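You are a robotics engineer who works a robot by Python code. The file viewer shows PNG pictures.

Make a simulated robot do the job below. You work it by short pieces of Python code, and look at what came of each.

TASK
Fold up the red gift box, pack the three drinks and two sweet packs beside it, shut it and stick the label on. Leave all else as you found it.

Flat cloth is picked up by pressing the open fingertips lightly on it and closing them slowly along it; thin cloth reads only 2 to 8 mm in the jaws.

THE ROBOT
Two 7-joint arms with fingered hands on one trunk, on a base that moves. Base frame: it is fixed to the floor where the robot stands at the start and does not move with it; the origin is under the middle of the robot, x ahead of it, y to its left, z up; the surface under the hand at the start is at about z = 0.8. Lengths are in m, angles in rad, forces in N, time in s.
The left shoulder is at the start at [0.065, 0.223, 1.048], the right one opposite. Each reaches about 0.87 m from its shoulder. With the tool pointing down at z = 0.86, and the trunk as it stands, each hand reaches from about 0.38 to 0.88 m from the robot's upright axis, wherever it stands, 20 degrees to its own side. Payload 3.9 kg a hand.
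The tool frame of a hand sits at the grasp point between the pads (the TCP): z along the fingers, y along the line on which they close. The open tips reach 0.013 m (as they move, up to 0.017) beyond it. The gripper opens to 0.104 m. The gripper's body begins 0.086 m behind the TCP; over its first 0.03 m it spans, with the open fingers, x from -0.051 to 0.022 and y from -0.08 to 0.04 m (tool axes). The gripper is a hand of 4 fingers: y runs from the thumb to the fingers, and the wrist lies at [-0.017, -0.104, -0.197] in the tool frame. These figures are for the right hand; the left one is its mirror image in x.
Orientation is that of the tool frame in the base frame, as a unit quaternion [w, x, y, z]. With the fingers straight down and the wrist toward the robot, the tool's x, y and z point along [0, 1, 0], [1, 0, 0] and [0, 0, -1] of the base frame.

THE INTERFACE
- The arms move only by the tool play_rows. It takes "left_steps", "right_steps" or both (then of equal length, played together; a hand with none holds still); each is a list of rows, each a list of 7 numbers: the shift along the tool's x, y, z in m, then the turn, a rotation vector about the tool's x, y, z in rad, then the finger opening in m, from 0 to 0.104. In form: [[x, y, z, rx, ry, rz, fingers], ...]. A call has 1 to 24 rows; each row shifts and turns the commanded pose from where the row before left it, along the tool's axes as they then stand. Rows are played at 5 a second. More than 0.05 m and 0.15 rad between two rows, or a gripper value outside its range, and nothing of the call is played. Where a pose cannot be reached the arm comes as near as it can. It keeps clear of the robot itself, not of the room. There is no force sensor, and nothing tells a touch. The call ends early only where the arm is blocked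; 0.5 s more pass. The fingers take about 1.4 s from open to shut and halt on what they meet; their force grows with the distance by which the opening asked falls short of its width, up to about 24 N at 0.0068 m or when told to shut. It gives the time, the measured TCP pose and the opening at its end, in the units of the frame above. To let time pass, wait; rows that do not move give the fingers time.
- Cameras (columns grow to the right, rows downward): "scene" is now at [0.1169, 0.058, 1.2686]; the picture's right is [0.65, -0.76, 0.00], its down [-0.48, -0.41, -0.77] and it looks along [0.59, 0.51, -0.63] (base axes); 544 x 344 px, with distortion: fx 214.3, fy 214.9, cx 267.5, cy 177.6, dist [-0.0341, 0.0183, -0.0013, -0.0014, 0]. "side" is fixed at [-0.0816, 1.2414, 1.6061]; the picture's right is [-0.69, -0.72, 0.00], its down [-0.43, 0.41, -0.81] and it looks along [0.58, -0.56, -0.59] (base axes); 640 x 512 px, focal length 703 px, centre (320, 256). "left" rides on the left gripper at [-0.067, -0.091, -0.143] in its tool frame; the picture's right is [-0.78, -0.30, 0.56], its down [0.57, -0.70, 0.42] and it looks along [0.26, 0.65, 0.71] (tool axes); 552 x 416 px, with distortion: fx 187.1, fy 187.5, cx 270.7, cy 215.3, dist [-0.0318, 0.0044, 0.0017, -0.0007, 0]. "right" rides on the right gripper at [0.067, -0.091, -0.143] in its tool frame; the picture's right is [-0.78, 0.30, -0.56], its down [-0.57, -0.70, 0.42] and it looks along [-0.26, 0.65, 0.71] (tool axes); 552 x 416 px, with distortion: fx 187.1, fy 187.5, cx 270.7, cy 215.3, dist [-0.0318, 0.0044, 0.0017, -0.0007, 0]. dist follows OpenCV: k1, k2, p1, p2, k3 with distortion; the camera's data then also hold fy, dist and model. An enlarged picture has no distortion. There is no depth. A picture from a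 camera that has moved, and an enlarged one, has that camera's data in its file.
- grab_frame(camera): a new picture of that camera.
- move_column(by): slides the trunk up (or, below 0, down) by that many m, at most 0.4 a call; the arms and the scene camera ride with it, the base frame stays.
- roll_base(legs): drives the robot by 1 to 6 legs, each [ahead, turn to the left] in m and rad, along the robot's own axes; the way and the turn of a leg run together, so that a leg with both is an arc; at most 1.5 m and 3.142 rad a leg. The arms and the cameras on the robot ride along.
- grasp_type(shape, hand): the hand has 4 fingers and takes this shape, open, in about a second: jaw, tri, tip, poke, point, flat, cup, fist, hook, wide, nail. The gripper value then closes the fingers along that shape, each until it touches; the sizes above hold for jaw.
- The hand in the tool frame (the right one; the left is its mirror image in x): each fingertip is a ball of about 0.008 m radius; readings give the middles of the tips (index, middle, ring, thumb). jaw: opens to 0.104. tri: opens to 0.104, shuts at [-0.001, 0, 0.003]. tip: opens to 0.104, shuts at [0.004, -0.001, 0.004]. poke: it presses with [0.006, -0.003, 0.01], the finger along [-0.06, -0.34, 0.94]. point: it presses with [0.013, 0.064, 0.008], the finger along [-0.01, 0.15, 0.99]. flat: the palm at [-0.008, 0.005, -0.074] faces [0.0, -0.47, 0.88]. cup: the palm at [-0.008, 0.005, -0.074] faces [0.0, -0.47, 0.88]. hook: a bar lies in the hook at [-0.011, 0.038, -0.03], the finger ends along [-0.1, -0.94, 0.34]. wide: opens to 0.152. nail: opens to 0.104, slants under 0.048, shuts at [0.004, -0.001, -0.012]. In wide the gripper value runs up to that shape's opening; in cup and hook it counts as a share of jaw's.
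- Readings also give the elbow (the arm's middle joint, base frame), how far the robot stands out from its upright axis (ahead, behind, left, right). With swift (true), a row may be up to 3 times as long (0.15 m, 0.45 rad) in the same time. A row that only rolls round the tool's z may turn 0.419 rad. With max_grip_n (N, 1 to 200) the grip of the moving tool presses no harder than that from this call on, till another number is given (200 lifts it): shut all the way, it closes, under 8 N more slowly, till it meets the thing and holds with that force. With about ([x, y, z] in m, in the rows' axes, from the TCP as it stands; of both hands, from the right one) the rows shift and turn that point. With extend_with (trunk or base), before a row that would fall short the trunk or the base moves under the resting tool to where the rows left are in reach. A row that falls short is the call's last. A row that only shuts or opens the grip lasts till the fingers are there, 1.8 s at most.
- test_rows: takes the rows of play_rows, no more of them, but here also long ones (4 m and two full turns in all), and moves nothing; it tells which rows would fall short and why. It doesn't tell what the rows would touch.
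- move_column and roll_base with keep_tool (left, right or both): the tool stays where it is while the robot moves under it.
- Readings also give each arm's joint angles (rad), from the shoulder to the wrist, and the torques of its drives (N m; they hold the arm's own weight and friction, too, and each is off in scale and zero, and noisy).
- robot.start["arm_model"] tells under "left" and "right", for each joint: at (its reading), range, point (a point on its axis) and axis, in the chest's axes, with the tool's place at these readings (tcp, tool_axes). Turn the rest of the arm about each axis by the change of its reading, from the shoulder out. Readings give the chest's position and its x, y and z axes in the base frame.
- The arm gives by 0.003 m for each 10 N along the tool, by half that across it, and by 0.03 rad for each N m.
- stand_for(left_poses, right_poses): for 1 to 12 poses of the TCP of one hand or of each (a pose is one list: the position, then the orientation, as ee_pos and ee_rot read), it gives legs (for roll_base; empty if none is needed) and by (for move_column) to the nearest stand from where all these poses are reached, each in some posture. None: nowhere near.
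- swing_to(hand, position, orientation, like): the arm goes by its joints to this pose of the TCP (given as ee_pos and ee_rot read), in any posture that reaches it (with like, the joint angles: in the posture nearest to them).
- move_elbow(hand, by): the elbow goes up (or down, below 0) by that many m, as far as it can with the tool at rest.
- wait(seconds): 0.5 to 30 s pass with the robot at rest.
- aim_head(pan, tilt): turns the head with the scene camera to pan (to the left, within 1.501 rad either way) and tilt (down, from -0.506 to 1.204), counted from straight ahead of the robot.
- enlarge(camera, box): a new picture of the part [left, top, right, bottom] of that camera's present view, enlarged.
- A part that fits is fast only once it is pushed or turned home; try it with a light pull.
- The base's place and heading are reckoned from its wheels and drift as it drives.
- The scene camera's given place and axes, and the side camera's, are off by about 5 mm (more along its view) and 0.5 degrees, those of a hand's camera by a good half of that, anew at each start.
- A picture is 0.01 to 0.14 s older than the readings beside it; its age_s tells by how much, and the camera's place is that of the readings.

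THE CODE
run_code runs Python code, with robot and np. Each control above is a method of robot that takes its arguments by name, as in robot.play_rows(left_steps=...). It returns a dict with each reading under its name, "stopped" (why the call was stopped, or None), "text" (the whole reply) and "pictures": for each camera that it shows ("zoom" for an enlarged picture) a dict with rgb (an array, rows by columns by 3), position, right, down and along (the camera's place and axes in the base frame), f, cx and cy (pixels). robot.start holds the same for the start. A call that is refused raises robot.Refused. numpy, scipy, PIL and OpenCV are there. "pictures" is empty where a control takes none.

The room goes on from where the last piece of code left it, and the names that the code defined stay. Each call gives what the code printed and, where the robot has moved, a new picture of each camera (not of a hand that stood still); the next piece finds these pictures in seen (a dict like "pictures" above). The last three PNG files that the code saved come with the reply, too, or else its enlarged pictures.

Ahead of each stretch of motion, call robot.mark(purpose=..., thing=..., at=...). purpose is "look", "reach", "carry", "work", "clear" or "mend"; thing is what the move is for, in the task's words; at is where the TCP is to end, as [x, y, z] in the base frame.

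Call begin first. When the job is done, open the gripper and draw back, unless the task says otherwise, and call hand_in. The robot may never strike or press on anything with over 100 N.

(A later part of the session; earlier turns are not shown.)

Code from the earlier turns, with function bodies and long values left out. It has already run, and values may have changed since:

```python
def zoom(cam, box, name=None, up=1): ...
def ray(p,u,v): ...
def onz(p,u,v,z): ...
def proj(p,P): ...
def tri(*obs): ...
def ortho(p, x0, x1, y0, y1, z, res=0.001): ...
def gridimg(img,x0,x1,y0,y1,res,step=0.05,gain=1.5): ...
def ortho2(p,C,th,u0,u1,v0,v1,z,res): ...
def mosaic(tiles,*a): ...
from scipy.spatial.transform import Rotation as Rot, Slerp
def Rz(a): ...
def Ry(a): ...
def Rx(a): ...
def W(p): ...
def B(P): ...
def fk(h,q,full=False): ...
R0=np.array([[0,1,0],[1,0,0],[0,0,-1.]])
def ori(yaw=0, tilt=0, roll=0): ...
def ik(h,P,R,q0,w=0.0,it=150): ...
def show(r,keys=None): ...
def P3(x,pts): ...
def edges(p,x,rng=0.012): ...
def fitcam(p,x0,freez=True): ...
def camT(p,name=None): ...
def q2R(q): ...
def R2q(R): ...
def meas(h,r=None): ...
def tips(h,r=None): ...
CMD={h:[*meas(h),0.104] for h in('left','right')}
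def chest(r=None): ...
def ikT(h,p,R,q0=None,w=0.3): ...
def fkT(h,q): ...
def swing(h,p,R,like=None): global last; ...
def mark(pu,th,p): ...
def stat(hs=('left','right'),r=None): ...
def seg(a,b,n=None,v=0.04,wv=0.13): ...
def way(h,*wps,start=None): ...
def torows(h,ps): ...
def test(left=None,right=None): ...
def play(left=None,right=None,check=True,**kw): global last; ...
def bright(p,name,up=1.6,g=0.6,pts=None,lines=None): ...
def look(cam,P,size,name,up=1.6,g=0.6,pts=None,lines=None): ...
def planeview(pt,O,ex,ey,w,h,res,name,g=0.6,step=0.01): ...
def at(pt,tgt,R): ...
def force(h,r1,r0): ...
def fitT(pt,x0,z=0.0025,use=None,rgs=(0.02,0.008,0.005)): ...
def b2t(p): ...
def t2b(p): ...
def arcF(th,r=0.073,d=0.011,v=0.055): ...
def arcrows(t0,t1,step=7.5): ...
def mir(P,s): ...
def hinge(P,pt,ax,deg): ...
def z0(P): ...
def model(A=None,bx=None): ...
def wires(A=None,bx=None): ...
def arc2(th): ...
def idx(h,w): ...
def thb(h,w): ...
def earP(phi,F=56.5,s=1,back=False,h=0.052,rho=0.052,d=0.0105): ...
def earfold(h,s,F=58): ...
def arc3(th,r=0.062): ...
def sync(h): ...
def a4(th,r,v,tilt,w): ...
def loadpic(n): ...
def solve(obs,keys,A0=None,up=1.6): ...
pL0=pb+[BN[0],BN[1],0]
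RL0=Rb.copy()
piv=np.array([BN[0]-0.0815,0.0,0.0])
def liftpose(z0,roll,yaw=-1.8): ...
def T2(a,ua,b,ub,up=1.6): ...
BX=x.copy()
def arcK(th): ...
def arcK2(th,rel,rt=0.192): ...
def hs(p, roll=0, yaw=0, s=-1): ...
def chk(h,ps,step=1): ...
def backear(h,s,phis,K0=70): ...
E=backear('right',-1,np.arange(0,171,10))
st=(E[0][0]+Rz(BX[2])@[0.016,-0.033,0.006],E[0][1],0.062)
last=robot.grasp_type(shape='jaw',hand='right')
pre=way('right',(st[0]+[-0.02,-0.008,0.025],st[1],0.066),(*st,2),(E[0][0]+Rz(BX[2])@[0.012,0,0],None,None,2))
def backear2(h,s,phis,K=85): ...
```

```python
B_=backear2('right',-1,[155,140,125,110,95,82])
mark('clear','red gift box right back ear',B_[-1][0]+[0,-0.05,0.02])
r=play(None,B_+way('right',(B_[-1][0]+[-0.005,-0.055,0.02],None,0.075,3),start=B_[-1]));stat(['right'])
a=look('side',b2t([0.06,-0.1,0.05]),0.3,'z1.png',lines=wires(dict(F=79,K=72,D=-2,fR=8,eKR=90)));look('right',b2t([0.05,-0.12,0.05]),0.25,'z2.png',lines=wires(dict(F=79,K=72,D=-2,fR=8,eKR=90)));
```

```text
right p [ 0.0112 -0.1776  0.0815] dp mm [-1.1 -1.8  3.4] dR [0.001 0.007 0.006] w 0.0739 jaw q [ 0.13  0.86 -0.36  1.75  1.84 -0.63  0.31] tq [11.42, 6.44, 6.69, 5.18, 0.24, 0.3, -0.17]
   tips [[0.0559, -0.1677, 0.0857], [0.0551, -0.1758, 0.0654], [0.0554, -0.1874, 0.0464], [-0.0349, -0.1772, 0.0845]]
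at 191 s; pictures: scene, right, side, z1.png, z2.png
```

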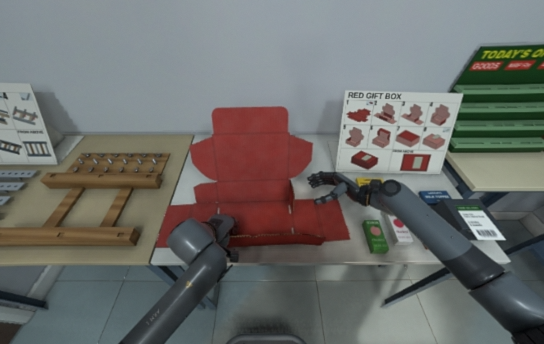

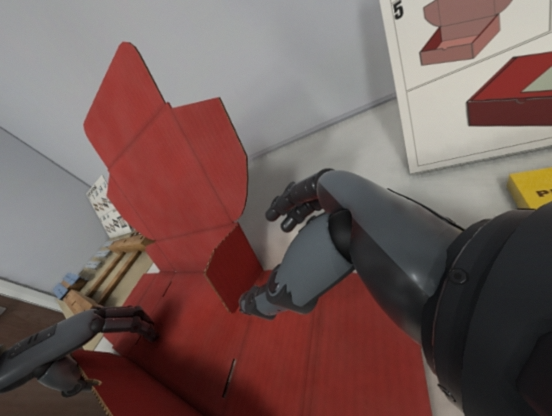

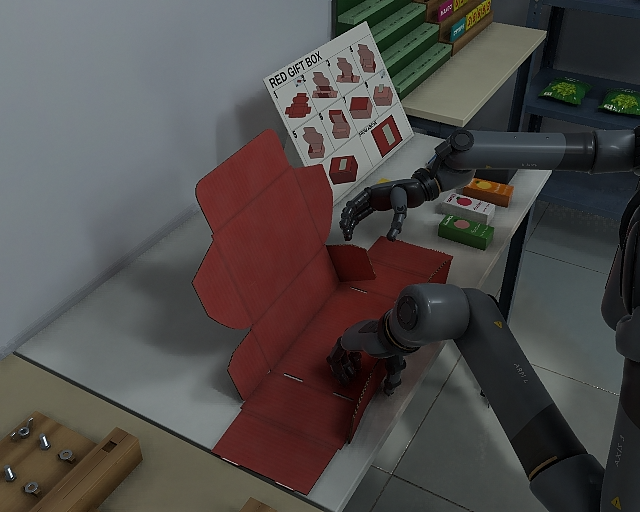

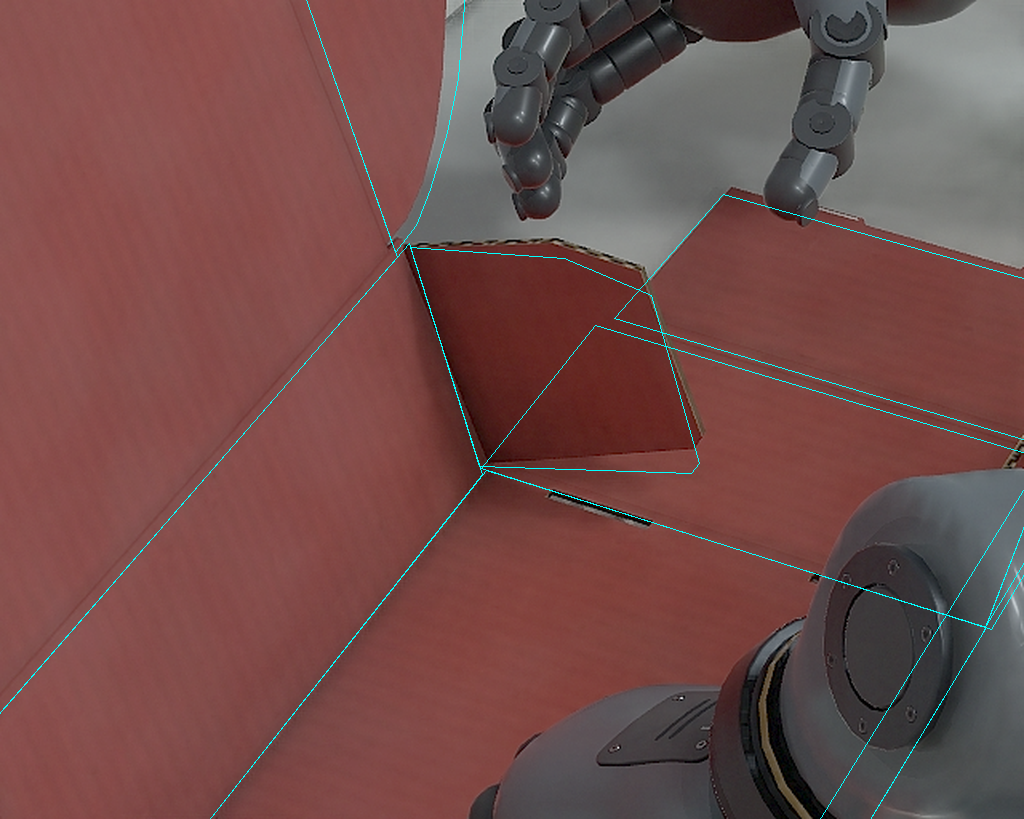

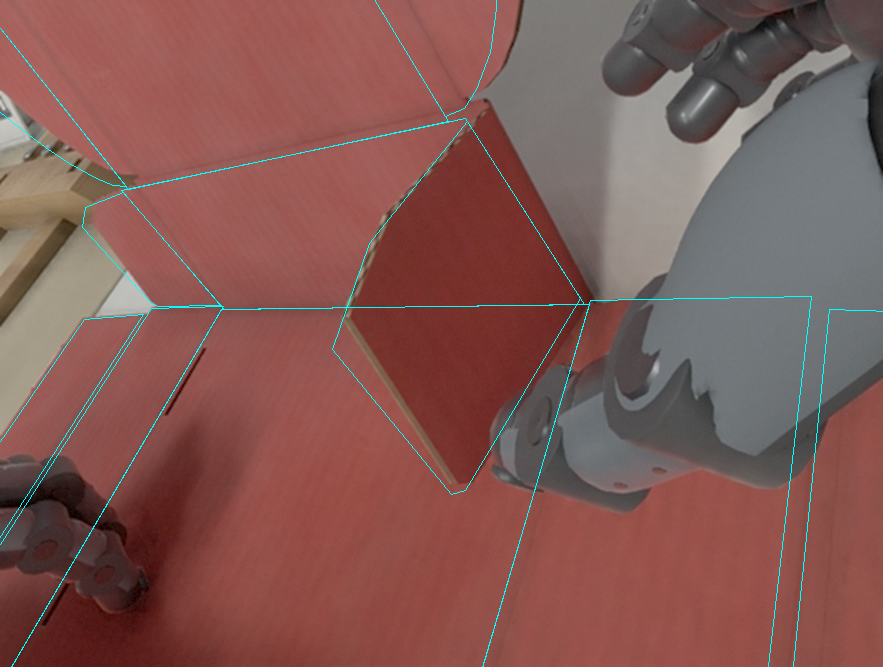

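```python
def mid(h,w): s=1 if h=='right' else -1;return np.array([-s*0.011,w/2+0.008,0.004])
def frontear(h,s,phis,F0=79,Fs=(87,86)):
    out=[]
    for phi in phis:
        F=np.interp(phi,[0,20,70,110],[F0,Fs[0],Fs[0],Fs[1]]);a=np.radians(phi)
        rho=np.interp(phi,[-10,40,90,130,170],[0.056,0.058,0.056,0.048,0.042]);n=rho*np.sin(a)-0.0105*np.cos(a)
        w=np.interp(phi,[0,40,90],[0.09,0.085,0.06]) if phi<=90 else min(0.058,n+0.0105-0.0175)
        R=hs(np.interp(phi,[0,60,120],[27,24,20]),np.interp(phi,[0,60],[-8,-3]),np.interp(phi,[0,40,90],[-8,0,0]),s)
        out.append((at(idx(h,w),earP(phi,F,s,False,h=0.058,rho=rho),R),R,w))
    return out
E=frontear('right',-1,np.r_[-8,0:81:10])
st=(E[0][0]+Rz(BX[2])@[-0.014,-0.045,0.012],E[0][1],0.09)
pre=way('right',(CMD['right'][0]+[-0.03,-0.035,0],None,0.08,2),(*st,7),(E[0][0]+Rz(BX[2])@[-0.011,0,0],None,None,2))
chk('right',pre+E+frontear('right',-1,[120,165]),3)
mark('work','red gift box right front ear',frontear('right',-1,[165])[0][0])
r=play(None,pre+E);stat(['right'])
a=look('side',b2t([-0.06,-0.13,0.05]),0.3,'z1.png',lines=wires(dict(F=86,K=70,D=-2,fR=8,eKR=85,eFR=80)));look('right',b2t([-0.05,-0.12,0.05]),0.25,'z2.png',lines=wires(dict(F=86,K=70,D=-2,fR=8,eKR=85,eFR=80)));
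```

```text
[-0.003 -0.193  0.078] 0.077 [ 0.04  0.81 -0.27  1.77  1.81 -0.69  0.28] 0.0 elb [-0.43 -0.45  0.22] wr [-0.093 -0.387  0.143] ring [ 0.042 -0.203  0.043] th [-0.05  -0.193  0.081]
[-0.077 -0.211  0.07 ] 0.083 [-0.29  0.71 -0.07  2.    1.7  -0.73  0.19] 0.0 elb [-0.52 -0.43  0.21] wr [-0.179 -0.399  0.135] ring [-0.028 -0.224  0.039] th [-0.127 -0.209  0.071]
[-0.166 -0.212  0.059] 0.087 [-0.63  0.54  0.04  2.2   1.67 -0.74 -0.05] 0.0 elb [-0.63 -0.38  0.21] wr [-0.285 -0.39   0.12 ] ring [-0.113 -0.229  0.033] th [-0.218 -0.206  0.054]
[-0.224 -0.189  0.045] 0.09 [-0.84  0.35  0.04  2.29  1.65 -0.78 -0.29] 0.0 elb [-0.68 -0.32  0.23] wr [-0.355 -0.361  0.104] ring [-0.169 -0.209  0.023] th [-0.277 -0.182  0.036]
[-0.205 -0.168  0.04 ] 0.09 [-0.78  0.39 -0.05  2.28  1.58 -0.68 -0.22] 0.0 elb [-0.67 -0.33  0.22] wr [-0.335 -0.34   0.099] ring [-0.15  -0.188  0.018] th [-0.258 -0.161  0.032]
[-0.165 -0.17   0.047] 0.086 [-0.58  0.46 -0.04  2.18  1.58 -0.77 -0.08] 0.0 elb [-0.61 -0.36  0.2 ] wr [-0.274 -0.356  0.106] ring [-0.111 -0.184  0.022] th [-0.217 -0.168  0.04 ]
[-0.136 -0.153  0.051] 0.075 [-0.46  0.48 -0.1   2.13  1.52 -0.78  0.05] 0.0 elb [-0.58 -0.37  0.18] wr [-0.235 -0.344  0.11 ] ring [-0.089 -0.164  0.023] th [-0.183 -0.152  0.047]
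[-0.119 -0.097  0.054] 0.042 [-0.38  0.43 -0.23  2.09  1.45 -0.69  0.12] 0.0 elb [-0.56 -0.36  0.17] wr [-0.217 -0.292  0.099] ring [-0.088 -0.107  0.024] th [-0.149 -0.096  0.051]
[-0.134 -0.075  0.054] 0.014 [-0.41  0.44 -0.31  2.14  1.38 -0.63  0.16] 0.0 elb [-0.57 -0.36  0.17] wr [-0.232 -0.27   0.099] ring [-0.117 -0.085  0.023] th [-0.15  -0.073  0.052]
right p [-0.123  -0.1348  0.0535] dp mm [-0.1 -0.7  1.7] dR [-0.004  0.001  0.001] w 0.0647 jaw q [-0.3   0.86 -0.35  2.12  1.79 -0.41  0.06] tq [4.62, 5.86, 5.12, 6.95, 0.13, 0.44, -0.13]
   tips [[-0.0831, -0.1247, 0.0643], [-0.0825, -0.1336, 0.0435], [-0.0805, -0.1462, 0.0258], [-0.1641, -0.134, 0.0497]]
at 195 s; pictures: scene, right, left, side, z1.png, z2.png
```

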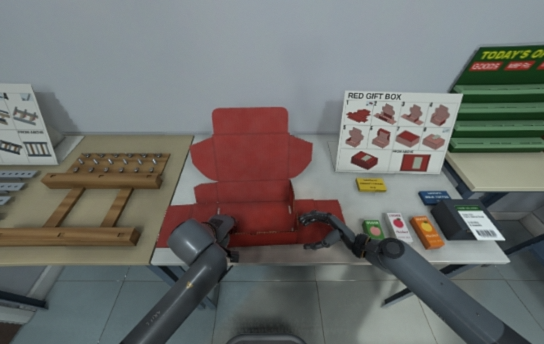

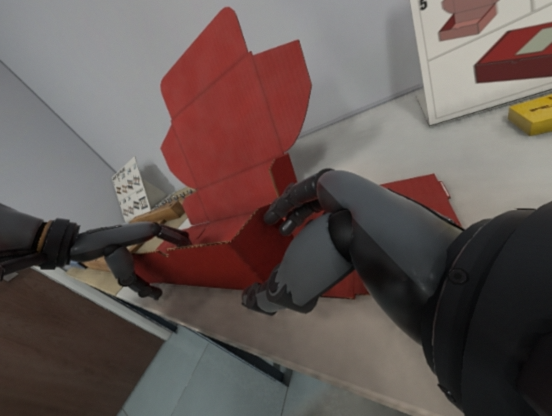

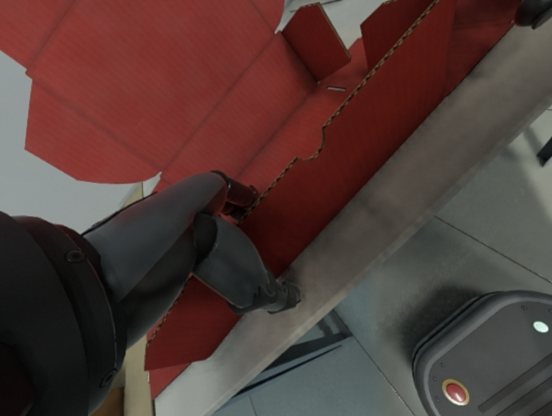

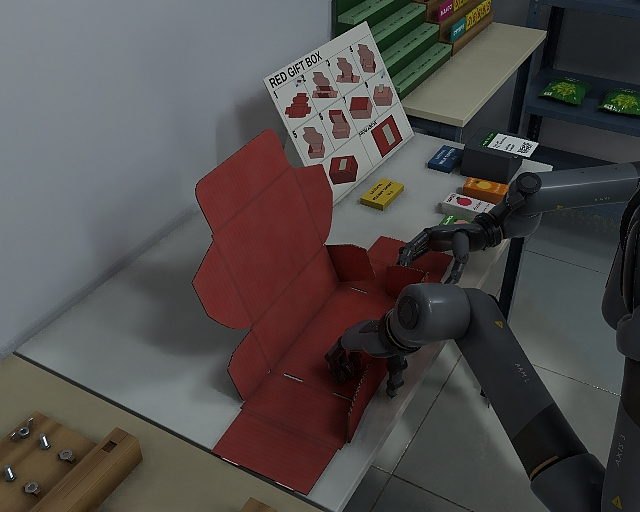

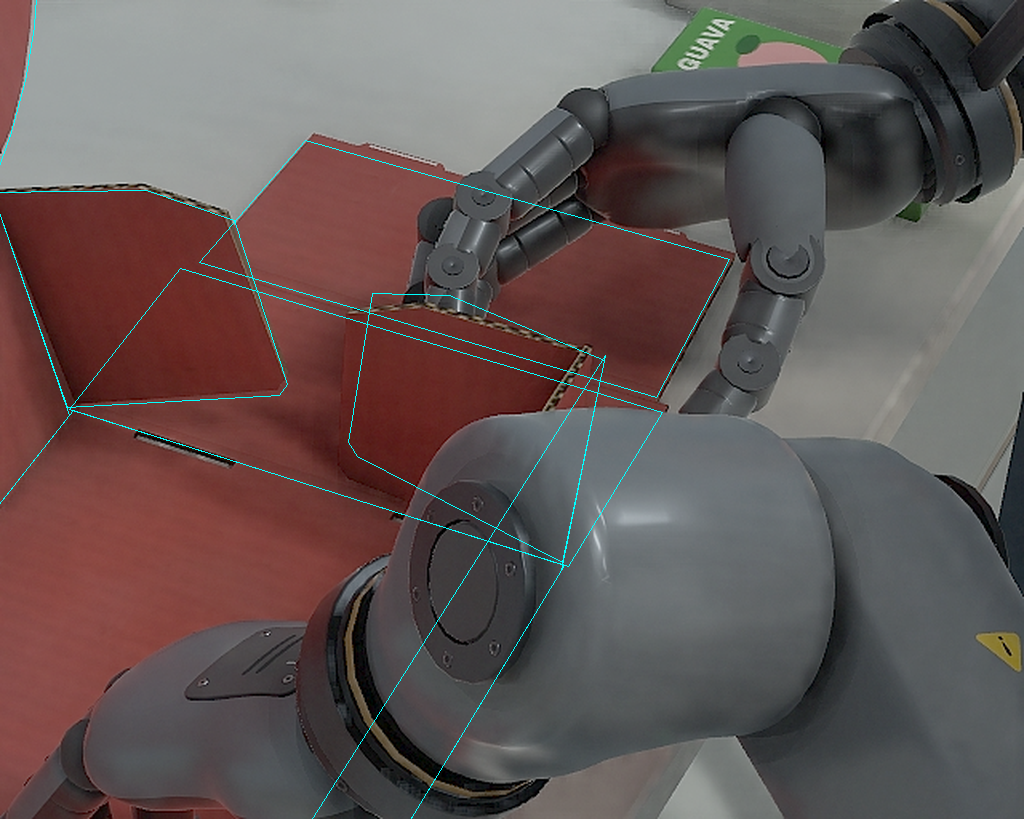

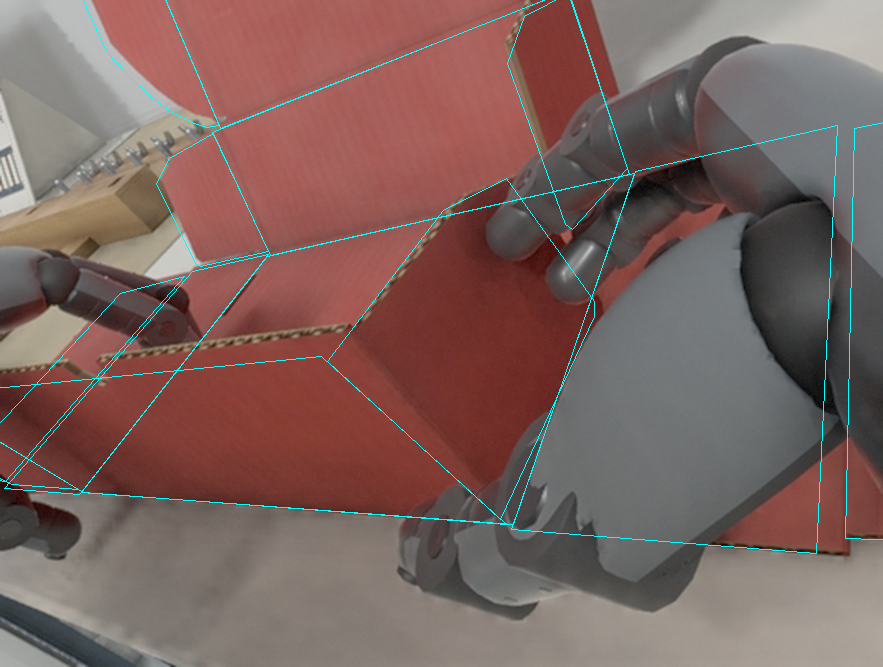

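```python
stat()
for c in ['scene','side','left','right']:
    r=robot.grab_frame(camera=c)
    seen[c]=r['pictures'][c]
```

```text
zoom (cam, box, name=None, up=1)
ray (p, u, v)
onz (p, u, v, z)
proj (p, P)
tri (*obs)
ortho (p, x0, x1, y0, y1, z, res=0.001)
gridimg (img, x0, x1, y0, y1, res, step=0.05, gain=1.5)
ortho2 (p, C, th, u0, u1, v0, v1, z, res)
mosaic (tiles, *a)
Rz (a)
Ry (a)
Rx (a)
W (p)
B (P)
fk (h, q, full=False)
ori (yaw=0, tilt=0, roll=0)
ik (h, P, R, q0, w=0.0, it=150)
show (r, keys=None)
P3 (x, pts)
edges (p, x, rng=0.012)
fitcam (p, x0, freez=True)
camT (p, name=None)
q2R (q)
R2q (R)
meas (h, r=None)
tips (h, r=None)
chest (r=None)
ikT (h, p, R, q0=None, w=0.3)
fkT (h, q)
swing (h, p, R, like=None)
mark (pu, th, p)
stat (hs=('left', 'right'), r=None)
seg (a, b, n=None, v=0.04, wv=0.13)
way (h, *wps, start=None)
torows (h, ps)
play (left=None, right=None, check=True, **kw)
test (left=None, right=None)
bright (p, name, up=1.6, g=0.6, pts=None, lines=None)
look (cam, P, size, name, up=1.6, g=0.6, pts=None, lines=None)
planeview (pt, O, ex, ey, w, h, res, name, g=0.6, step=0.01)
at (pt, tgt, R)
force (h, r1, r0)
fitT (pt, x0, z=0.0025, use=None, rgs=(0.02, 0.008, 0.005))
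b2t (p)
t2b (p)
arcF (th, r=0.073, d=0.011, v=0.055)
arcrows (t0, t1, step=7.5)
mir (P, s)
hinge (P, pt, ax, deg)
z0 (P)
model (A=None, bx=None)
wires (A=None, bx=None)
arc2 (th)
idx (h, w)
thb (h, w)
earP (phi, F=56.5, s=1, back=False, h=0.052, rho=0.052, d=0.0105)
earfold (h, s, F=58)
arc3 (th, r=0.062)
sync (h)
a4 (th, r, v, tilt, w)
loadpic (n)
solve (obs, keys, A0=None, up=1.6)
liftpose (z0, roll, yaw=-1.8)
T2 (a, ua, b, ub, up=1.6)
arcK (th)
arcK2 (th, rel, rt=0.192)
hs (p, roll=0, yaw=0, s=-1)
backear (h, s, phis, K0=70)
chk (h, ps, step=1)
backear2 (h, s, phis, K=85)
mid (h, w)
left p [-0.1324  0.0934  0.0164] dp mm [ 4.1 -1.3 13.4] dR [-0.012 -0.051  0.   ] w 0.0584 jaw q [-0.23  0.44 -0.65  2.23 -0.09 -1.25  0.52] tq [-4.46, 2.93, -2.16, -2.41, 1.66, -2.32, -0.31]
   tips [[-0.0984, 0.0755, 0.011], [-0.0941, 0.096, 0.011], [-0.0894, 0.1171, 0.0139], [-0.1705, 0.1019, 0.0144]]
right p [-0.123  -0.1348  0.0535] dp mm [-0.1 -0.7  1.7] dR [-0.004  0.001  0.001] w 0.0647 jaw q [-0.3   0.86 -0.35  2.12  1.79 -0.41  0.06] tq [4.62, 5.86, 5.12, 6.95, 0.13, 0.44, -0.13]
   tips [[-0.0831, -0.1247, 0.0643], [-0.0825, -0.1336, 0.0435], [-0.0805, -0.1462, 0.0258], [-0.1641, -0.134, 0.0497]]
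at 195 s; pictures: none, as the robot has not moved
```

```python
bright(seen['scene'],'a.png'); bright(seen['side'],'b.png'); bright(seen['right'],'c.png')
```

```text
at 195 s; pictures: a.png, b.png, c.png
```

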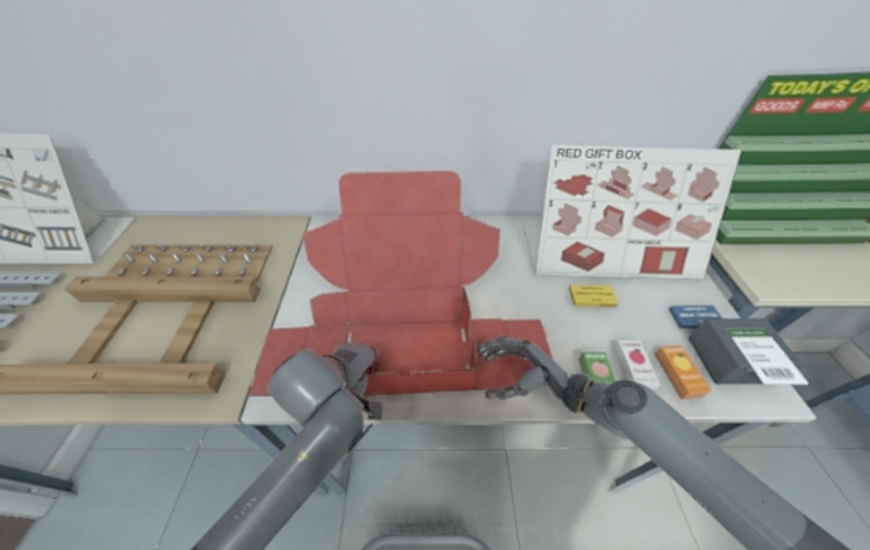

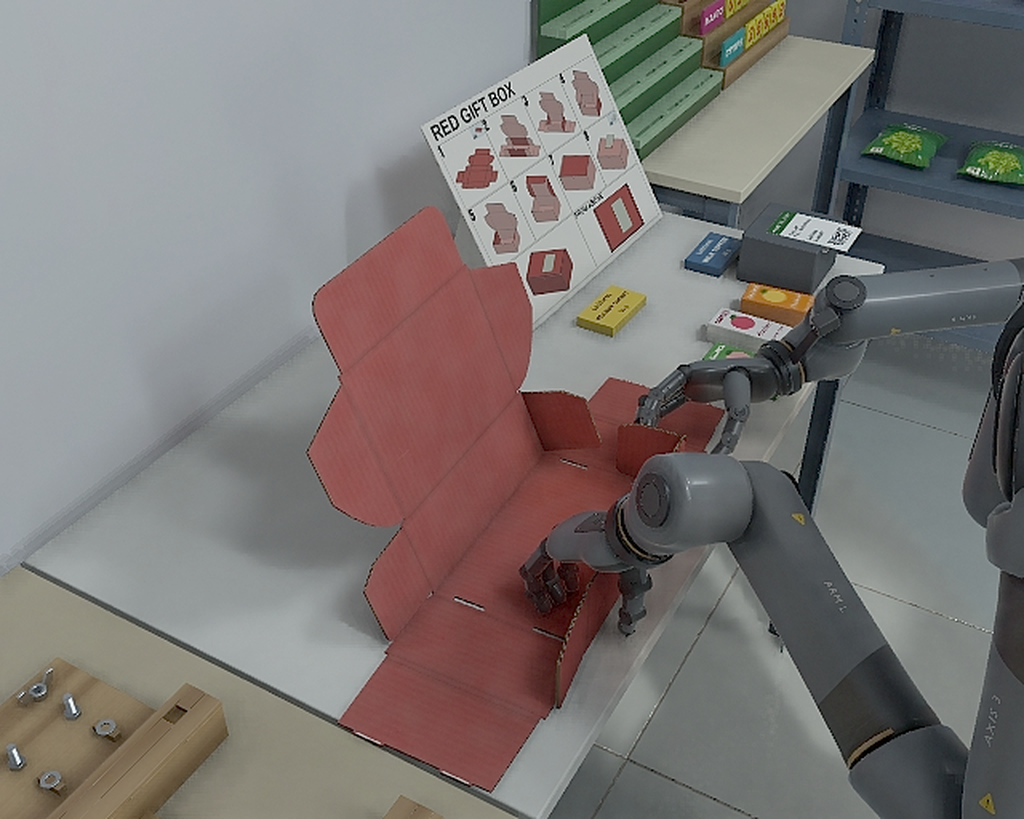

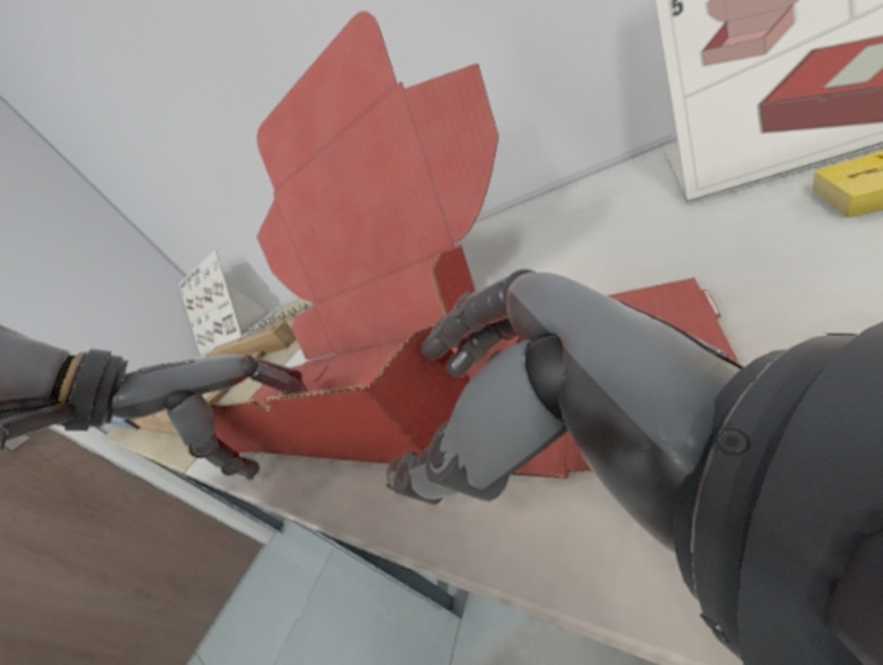

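```python
ps=frontear('right',-1,[90,100,110,120,130,140,150],Fs=(88,88))
chk('right',ps,2)
mark('work','red gift box: front right ear',ps[-1][0])
play(None,ps);stat()
look('right',b2t([-0.06,-0.09,0.05]),0.25,'a.png');look('scene',b2t([-0.05,-0.08,0.05]),0.3,'b.png')
```

```text
[-0.117 -0.124  0.051] 0.06 [-0.29  0.8  -0.36  2.09  1.74 -0.43  0.08] 0.0 elb [-0.52 -0.45  0.22] wr [-0.216 -0.317  0.104] ring [-0.077 -0.134  0.023] th [-0.156 -0.123  0.048]
[-0.115 -0.105  0.052] 0.045 [-0.28  0.74 -0.38  2.09  1.66 -0.44  0.12] 0.0 elb [-0.52 -0.43  0.2 ] wr [-0.213 -0.3    0.1  ] ring [-0.082 -0.115  0.023] th [-0.146 -0.104  0.049]
[-0.12  -0.09   0.052] 0.037 [-0.29  0.7  -0.4   2.1   1.59 -0.43  0.15] 0.0 elb [-0.53 -0.42  0.2 ] wr [-0.218 -0.285  0.098] ring [-0.091 -0.1    0.023] th [-0.147 -0.089  0.05 ]
[-0.126 -0.079  0.053] 0.025 [-0.29  0.69 -0.44  2.12  1.53 -0.4   0.2 ] 0.0 elb [-0.53 -0.42  0.2 ] wr [-0.224 -0.275  0.098] ring [-0.104 -0.089  0.023] th [-0.148 -0.078  0.051]
left p [-0.1322  0.0934  0.0165] dp mm [ 4.3 -1.4 13.5] dR [-0.012 -0.051  0.   ] w 0.0579 jaw q [-0.23  0.44 -0.65  2.23 -0.09 -1.25  0.52] tq [-5.02, 3.15, -2.15, -2.29, 1.72, -2.38, -0.32]
   tips [[-0.0982, 0.0754, 0.0111], [-0.0939, 0.0959, 0.0111], [-0.0893, 0.1171, 0.014], [-0.1703, 0.1018, 0.0145]]
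right p [-0.1281 -0.0809  0.054 ] dp mm [-1.8 -1.7  1.4] dR [0.004 0.006 0.003] w 0.0246 jaw q [-0.23  0.82 -0.51  2.13  1.62 -0.29  0.2 ] tq [6.79, 3.46, 4.56, 8.02, -0.1, 0.79, -0.02]
   tips [[-0.1123, -0.0763, 0.0613], [-0.1096, -0.081, 0.0436], [-0.1087, -0.0904, 0.0252], [-0.1393, -0.0806, 0.0543]]
at 198 s; pictures: scene, right, side, a.png, b.png
```

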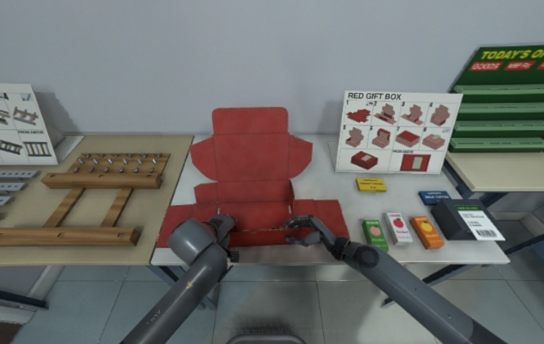

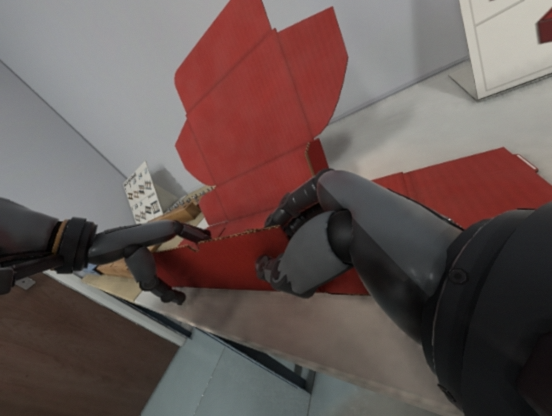

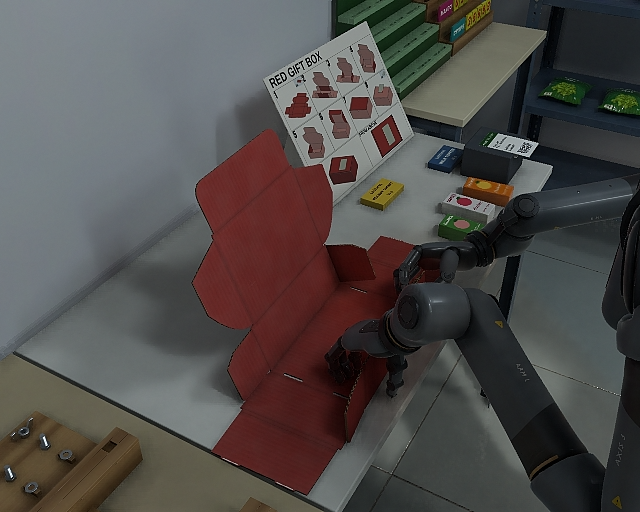

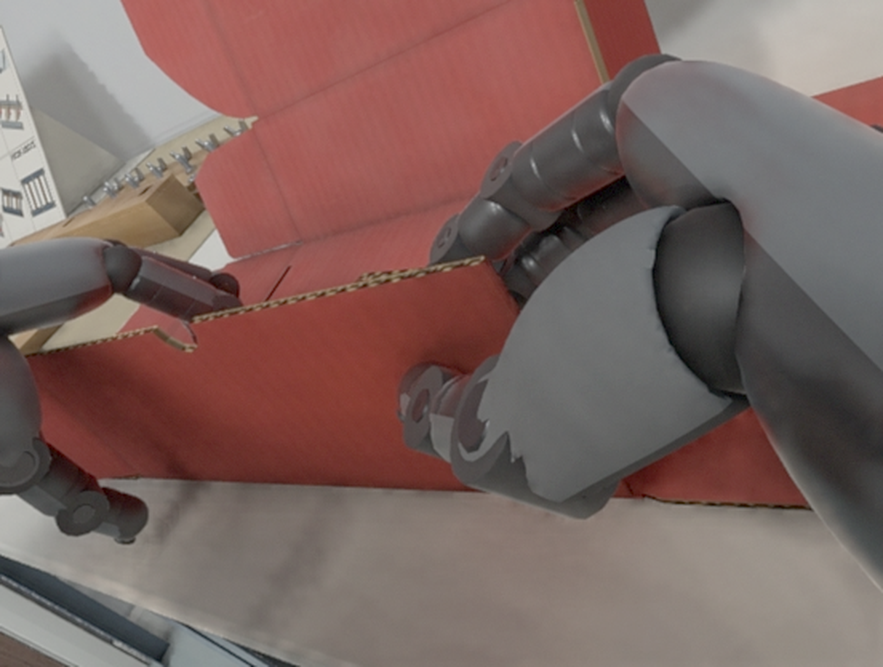

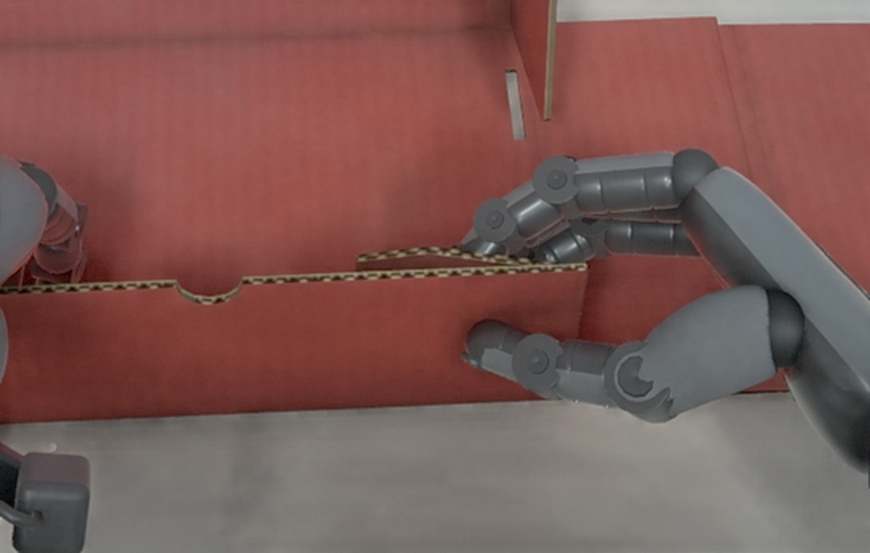

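```python
ps=frontear('right',-1,[157,162,162],Fs=(88,88))
print([round(p[2],4) for p in ps])
play(None,ps);stat(['right'])
look('scene',b2t([-0.05,-0.08,0.05]),0.3,'b.png')
ps=frontear('right',-1,[150,138,125,112,100,88,78],Fs=(86,84))
mark('clear','red gift box: front right ear',ps[-1][0])
play(None,ps);stat(['right'])
look('scene',b2t([-0.0,-0.1,0.05]),0.35,'c.png')
```

```text
[np.float64(0.0198), np.float64(0.0163), np.float64(0.0163)]
right p [-0.1314 -0.0769  0.0541] dp mm [-0.8 -1.8  1.2] dR [0.004 0.003 0.001] w 0.0167 jaw q [-0.24  0.82 -0.53  2.14  1.59 -0.27  0.22] tq [4.71, 3.6, 4.5, 7.53, -0.15, 0.57, -0.06]
   tips [[-0.116, -0.0691, 0.0609], [-0.1156, -0.0761, 0.0435], [-0.1176, -0.0862, 0.0265], [-0.144, -0.0753, 0.0522]]
right p [-0.1269 -0.1365  0.0542] dp mm [-1.6 -0.5  1.5] dR [0.004 0.009 0.001] w 0.0623 jaw q [-0.32  0.87 -0.34  2.12  1.81 -0.41  0.05] tq [4.18, 4.52, 5.57, 7.0, 0.04, 0.31, -0.1]
   tips [[-0.0865, -0.1268, 0.0645], [-0.0859, -0.135, 0.0442], [-0.084, -0.1474, 0.0252], [-0.1684, -0.137, 0.0516]]
at 201 s; pictures: scene, right, side, b.png, c.png
```

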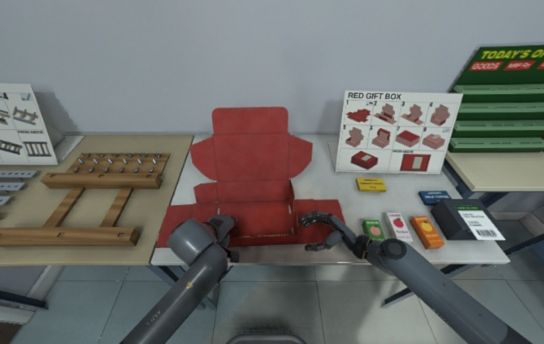

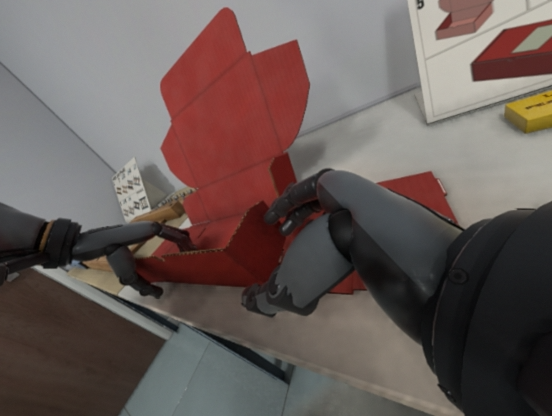

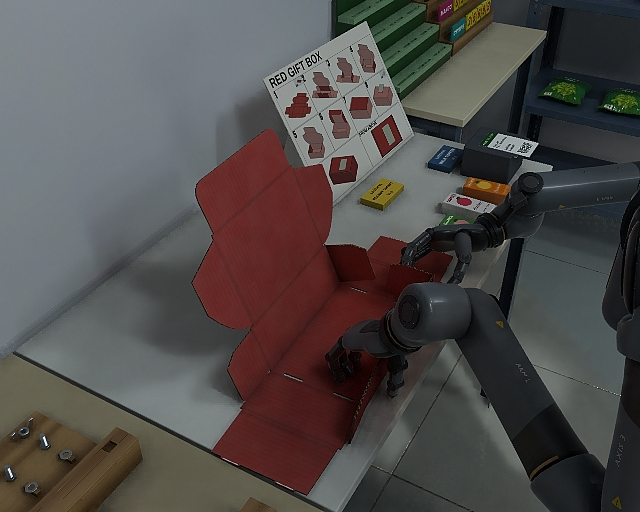

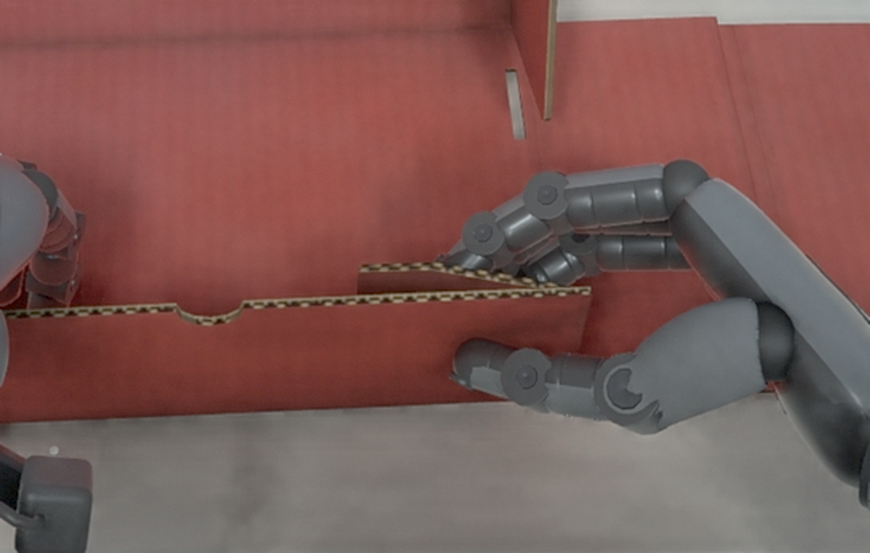

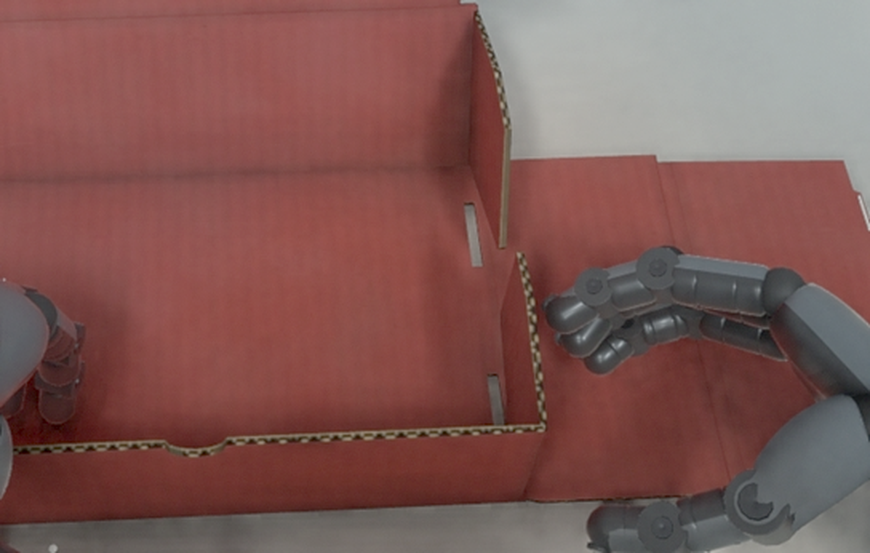

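```python
def ypr(R):
    Q=R@R0.T; a=Rot.from_matrix(Q).as_euler('ZYX',degrees=True); return np.round([a[0],-a[1],a[2]],1)
print('L now',ypr(CMD['left'][1]),CMD['left'][0],'prev pinch',pL0,ypr(RL0),piv)
for j in robot.start['arm_model']['right'] if isinstance(robot.start['arm_model']['right'],list) else robot.start['arm_model']['right'].items(): print(j)
by=np.degrees(BX[2])
print('L pinch options')
for v in (0.03,0.06):
  for tl in (0,8):
    for ro in (0,):
        chk('left',[(b2t([-0.083,v,0.016]),ori(by,tl,ro),0.01)])
print('R flat')
FI=np.array([0.015,0.10,-0.022])
for yaw,tl,P in ((35,0,(-0.10,-0.275,0.014)),(35,0,(-0.045,-0.255,0.014)),(50,0,(-0.04,-0.24,0.05)),(65,10,(-0.03,-0.215,0.085)),(80,20,(-0.025,-0.18,0.12))):
    R=ori(yaw+by,tl,0);chk('right',[(at(FI,b2t(P),R),R,0.1)])
print('R jaw')
for yaw,tl,w,P in ((90,45,0.08,(-0.02,-0.1375,0.14)),(90,31,0.06,(-0.02,-0.073,0.099)),(90,11,0.04,(-0.02,-0.08,0.059)),(90,0,0.01,(-0.02,-0.1115,0.035))):
    R=ori(yaw+by,tl,0);chk('right',[(at(idx('right',w),b2t(P),R),R,w)])
```

```text
L now [-12.7  -5.   -0. ] [-0.1366  0.0947  0.003 ] prev pinch [-0.1571  0.0418  0.0559] [ 0.1 12.3 -0.4] [-0.1435  0.      0.    ]
('at', [1.70868, 0.59044, -1.20183, 1.62351, -1.98723, 1.55212, -1.76453])
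('range', [[-1.15192, 2.96706], [-0.40143, 2.56563], [-2.56563, 2.56563], [0.03491, 2.51327], [-2.86234, 2.86234], [-2.00713, 2.00713], [-3.00197, 3.00197]])
('point', [[0.0699, -0.1537, 0.0001], [0.0902, -0.2163, 0.0224], [0.1725, -0.2367, 0.0406], [0.371, -0.2553, 0.0866], [0.4176, -0.1537, 0.1041], [0.4075, 0.0855, 0.0912], [0.4406, 0.0855, 0.0473]])
('axis', [[0.0, -0.9554, 0.2954], [0.1376, -0.2925, -0.9463], [0.949, -0.2347, 0.2106], [-0.2307, -0.0614, 0.9711], [0.1647, 0.9811, 0.1012], [-0.7837, 0.1925, -0.5906], [0.6019, 0.0003, -0.7986]])
('slides', [False, False, False, False, False, False, False])
('tcp', [0.512, 0.1024, -0.1054])
('tool_axes', [[-0.0002, 1.0, 0.0002], [1.0, 0.0002, 0.0001], [0.0001, 0.0002, -1.0]])
L pinch options
[-0.144  0.048  0.016] 0.01 [-0.25  0.25 -0.81  2.13 -0.46 -1.33  0.82] 0.0 elb [-0.53  0.25  0.14] wr [-0.249  0.06   0.213] ring [-0.132  0.081  0.016] th [-0.158  0.047  0.013]
[-0.144  0.048  0.016] 0.01 [-0.33  0.28 -0.84  2.12 -0.64 -1.17  0.91] 0.0 elb [-0.55  0.26  0.15] wr [-0.275  0.058  0.196] ring [-0.132  0.081  0.018] th [-0.157  0.047  0.012]
[-0.145  0.078  0.016] 0.01 [-0.29  0.31 -0.75  2.18 -0.41 -1.3   0.79] 0.0 elb [-0.54  0.27  0.15] wr [-0.25   0.09   0.213] ring [-0.134  0.111  0.016] th [-0.159  0.077  0.013]
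[-0.145  0.078  0.016] 0.01 [-0.37  0.34 -0.77  2.17 -0.58 -1.12  0.88] 0.0 elb [-0.56  0.27  0.16] wr [-0.277  0.088  0.196] ring [-0.134  0.111  0.018] th [-0.159  0.077  0.012]
R flat
[-0.217 -0.331 -0.008] 0.1 [-0.73  1.36 -0.21  2.31  0.79 -0.39  0.03] 0.0 elb [-0.56 -0.52  0.38] wr [-0.289 -0.408  0.189] ring [-0.15  -0.321 -0.008] th [-0.263 -0.367 -0.01 ]
[-0.163 -0.308 -0.008] 0.1 [-0.4   1.33 -0.42  2.24  0.77 -0.49  0.12] 0.0 elb [-0.52 -0.52  0.35] wr [-0.235 -0.385  0.189] ring [-0.096 -0.299 -0.008] th [-0.209 -0.344 -0.01 ]
[-0.137 -0.309  0.028] 0.1 [-0.28  1.33 -0.27  2.22  1.31 -0.69 -0.43] 0.0 elb [-0.49 -0.52  0.35] wr [-0.187 -0.402  0.225] ring [-0.076 -0.283  0.028] th [-0.173 -0.356  0.026]
[-0.102 -0.288  0.046] 0.1 [-0.15  1.08 -0.15  2.05  1.64 -0.98 -0.95] 0.0 elb [-0.48 -0.5   0.28] wr [-0.138 -0.421  0.221] ring [-0.049 -0.248  0.056] th [-0.123 -0.341  0.033]
[-0.072 -0.247  0.065] 0.1 [ 0.07  0.9  -0.16  1.84  1.82 -1.26 -1.22] 0.0 elb [-0.42 -0.47  0.24] wr [-0.077 -0.413  0.214] ring [-0.033 -0.197  0.085] th [-0.079 -0.301  0.043]
R jaw
[-0.06  -0.152  0.109] 0.08 [ 0.2   0.59 -0.1   1.63  2.03 -1.47 -1.37] 0.0 elb [-0.38 -0.4   0.19] wr [-0.034 -0.364  0.174] ring [-0.029 -0.117  0.143] th [-0.059 -0.185  0.073]
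[-0.065 -0.086  0.083] 0.06 [ 0.27  0.65 -0.37  1.8   1.79 -1.22 -1.19] 0.0 elb [-0.37 -0.41  0.21] wr [-0.039 -0.276  0.198] ring [-0.033 -0.052  0.102] th [-0.063 -0.118  0.061]
[-0.065 -0.086  0.057] 0.04 [ 0.43  0.79 -0.65  1.9   1.53 -1.13 -0.91] 0.0 elb [-0.33 -0.43  0.24] wr [-0.042 -0.226  0.23 ] ring [-0.034 -0.057  0.063] th [-0.064 -0.114  0.049]
[-0.066 -0.103  0.039] 0.01 [ 0.51  0.83 -0.78  1.91  1.39 -1.14 -0.78] 0.0 elb [-0.32 -0.43  0.26] wr [-0.045 -0.206  0.235] ring [-0.034 -0.088  0.039] th [-0.066 -0.117  0.036]
at 201 s; pictures: none, as the robot has not moved
```

```python
by=np.degrees(BX[2])
RLp=ori(by,6,0); pLp=b2t([-0.0825,0.04,0.018])
pl,Rl,wl=CMD['left']
L=way('left',(pl+[0,0,0.021],None,0.058,2),(pLp+[0,0,0.005],RLp,0.05,4),(pLp,RLp,0.04,1),(None,None,0.0,5))
RR=ori(by+32,5,0); pR=at(FI,b2t([-0.115,-0.245,0.06]),RR)
pr,Rr,wr=CMD['right']
Rw=way('right',(pr+[-0.012,-0.04,0.012],None,0.07,2),(pR,RR,0.104,11))
chk('right',Rw,3); chk('left',L,3); print(len(L),len(Rw))
test(L,Rw)
```

```text
[-0.131 -0.156  0.059] 0.068 [-0.38  0.82 -0.23  2.12  1.82 -0.51  0.  ] 0.0 elb [-0.55 -0.45  0.23] wr [-0.23  -0.349  0.114] ring [-0.087 -0.167  0.031] th [-0.174 -0.156  0.056]
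[-0.155 -0.198  0.058] 0.076 [-0.5   0.81 -0.08  2.2   1.67 -0.65 -0.04] 0.0 elb [-0.58 -0.45  0.24] wr [-0.245 -0.383  0.145] ring [-0.104 -0.21   0.036] th [-0.202 -0.202  0.052]
[-0.182 -0.231  0.049] 0.085 [-0.61  0.9  -0.03  2.31  1.45 -0.67 -0.1 ] 0.0 elb [-0.6  -0.46  0.27] wr [-0.264 -0.393  0.178] ring [-0.123 -0.241  0.037] th [-0.231 -0.244  0.039]
[-0.208 -0.264  0.039] 0.095 [-0.74  0.92  0.    2.42  1.15 -0.69 -0.17] 0.0 elb [-0.62 -0.46  0.29] wr [-0.29  -0.39   0.203] ring [-0.144 -0.267  0.037] th [-0.258 -0.287  0.029]
[-0.235 -0.296  0.029] 0.104 [-0.88  0.82 -0.    2.5   0.82 -0.73 -0.32] 0.0 elb [-0.66 -0.43  0.3 ] wr [-0.325 -0.379  0.216] ring [-0.167 -0.29   0.035] th [-0.285 -0.331  0.022]
[-0.137  0.095  0.014] 0.058 [-0.2   0.44 -0.66  2.23 -0.05 -1.3   0.53] 0.0 elb [-0.51  0.31  0.16] wr [-0.218  0.13   0.218] ring [-0.093  0.119  0.01 ] th [-0.174  0.103  0.014]
[-0.14   0.076  0.024] 0.054 [-0.24  0.4  -0.75  2.22 -0.29 -1.27  0.71] 0.0 elb [-0.52  0.29  0.15] wr [-0.245  0.101  0.219] ring [-0.102  0.106  0.024] th [-0.176  0.079  0.021]
[-0.144  0.058  0.018] 0.04 [-0.28  0.35 -0.84  2.15 -0.55 -1.23  0.93] 0.0 elb [-0.54  0.28  0.15] wr [-0.269  0.069  0.203] ring [-0.117  0.092  0.021] th [-0.172  0.056  0.012]
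[-0.144  0.058  0.018] 0.016 [-0.27  0.37 -0.85  2.16 -0.54 -1.23  0.95] 0.0 elb [-0.53  0.28  0.15] wr [-0.269  0.069  0.203] ring [-0.129  0.091  0.02 ] th [-0.16   0.057  0.014]
[-0.144  0.058  0.018] 0.0 [-0.26  0.38 -0.85  2.16 -0.54 -1.24  0.95] 0.0 elb [-0.53  0.29  0.15] wr [-0.269  0.069  0.203] ring [-0.137  0.091  0.019] th [-0.152  0.057  0.015]
12 13
left every row is in reach
left fingertips at the last pose, as now bent (base frame): [[0.446, 0.634, 0.818], [0.438, 0.653, 0.818], [0.43, 0.674, 0.821], [0.371, 0.618, 0.811]]
right every row is in reach
right fingertips at the last pose, as now bent (base frame): [[0.438, 0.303, 0.831], [0.455, 0.289, 0.831], [0.473, 0.276, 0.835], [0.395, 0.232, 0.826]]
at 201 s; pictures: scene, side
```

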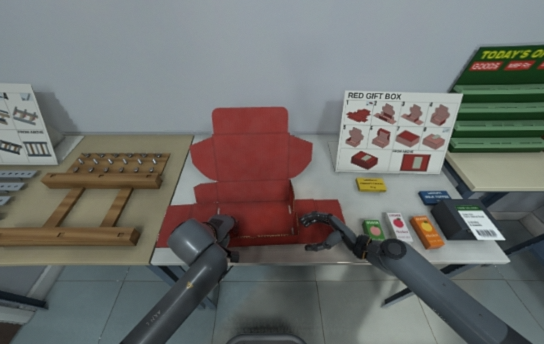

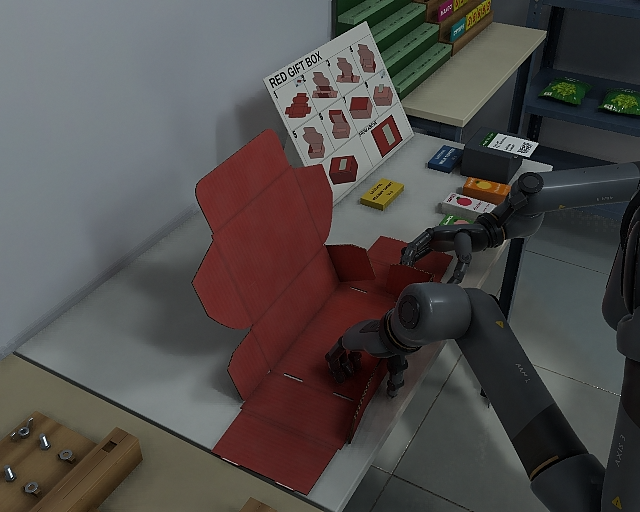

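```python
RR=ori(by+40,2,0); pR=at(FI,b2t([-0.118,-0.258,0.075]),RR)
Rw=way('right',(pr+[-0.008,-0.04,0.015],None,0.07,2),(pR,RR,0.104,10))
chk('right',Rw[-1:],3)
mark('reach','red gift box: front wall (left hand) and right side panel (right hand)',pR)
play(L,Rw,max_grip_n=200);stat()
last=robot.grasp_type(shape='flat',hand='right');CMD['right'][2]=0.104
stat(['right']);p,R=meas('right');FT=(np.array(tips('right'))-p)@R;print(np.round(FT,4))
look('scene',b2t([-0.05,-0.08,0.05]),0.6,'a.png')
```

```text
[-0.228 -0.32   0.05 ] 0.104 [-0.95  1.27  0.15  2.48  1.11 -0.55 -0.3 ] 0.0 elb [-0.6  -0.51  0.39] wr [-0.299 -0.408  0.242] ring [-0.162 -0.303  0.052] th [-0.273 -0.361  0.045]
left p [-0.1439  0.0573  0.0181] dp mm [-0.1 -0.4  0.1] dR [-0.002 -0.003 -0.002] w 0.0 jaw q [-0.32  0.3  -0.82  2.17 -0.57 -1.21  0.87] tq [2.73, -1.52, -0.17, 7.58, -0.77, 0.24, -0.02]
   tips [[-0.1373, 0.0508, 0.0145], [-0.1364, 0.0686, 0.0141], [-0.1391, 0.0875, 0.0182], [-0.1537, 0.0574, 0.013]]
right p [-0.2275 -0.3204  0.0505] dp mm [ 0.6 -0.5  1. ] dR [0.002 0.007 0.002] w 0.097 jaw q [-0.98  1.3   0.19  2.49  1.13 -0.52 -0.28] tq [0.99, 5.31, 5.08, 4.16, -0.42, 0.63, 0.04]
   tips [[-0.1926, -0.2716, 0.0492], [-0.176, -0.2876, 0.0486], [-0.1602, -0.3056, 0.0517], [-0.272, -0.3609, 0.0482]]
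right p [-0.2276 -0.3204  0.0505] dp mm [ 0.5 -0.6  1. ] dR [0.003 0.009 0.002] w 0.096 flat q [-0.98  1.31  0.19  2.49  1.14 -0.52 -0.28] tq [1.2, 4.85, 5.49, 3.44, -0.58, 0.8, 0.01]
   tips [[-0.1699, -0.2455, 0.0754], [-0.1471, -0.2604, 0.0659], [-0.1346, -0.2865, 0.0709], [-0.2249, -0.2518, 0.0962]]
[[ 0.016   0.094  -0.0219]
 [-0.0106  0.1003 -0.0124]
 [-0.0382  0.0919 -0.0179]
 [ 0.0489  0.05   -0.0438]]
at 205 s; pictures: scene, right, left, side, a.png
```

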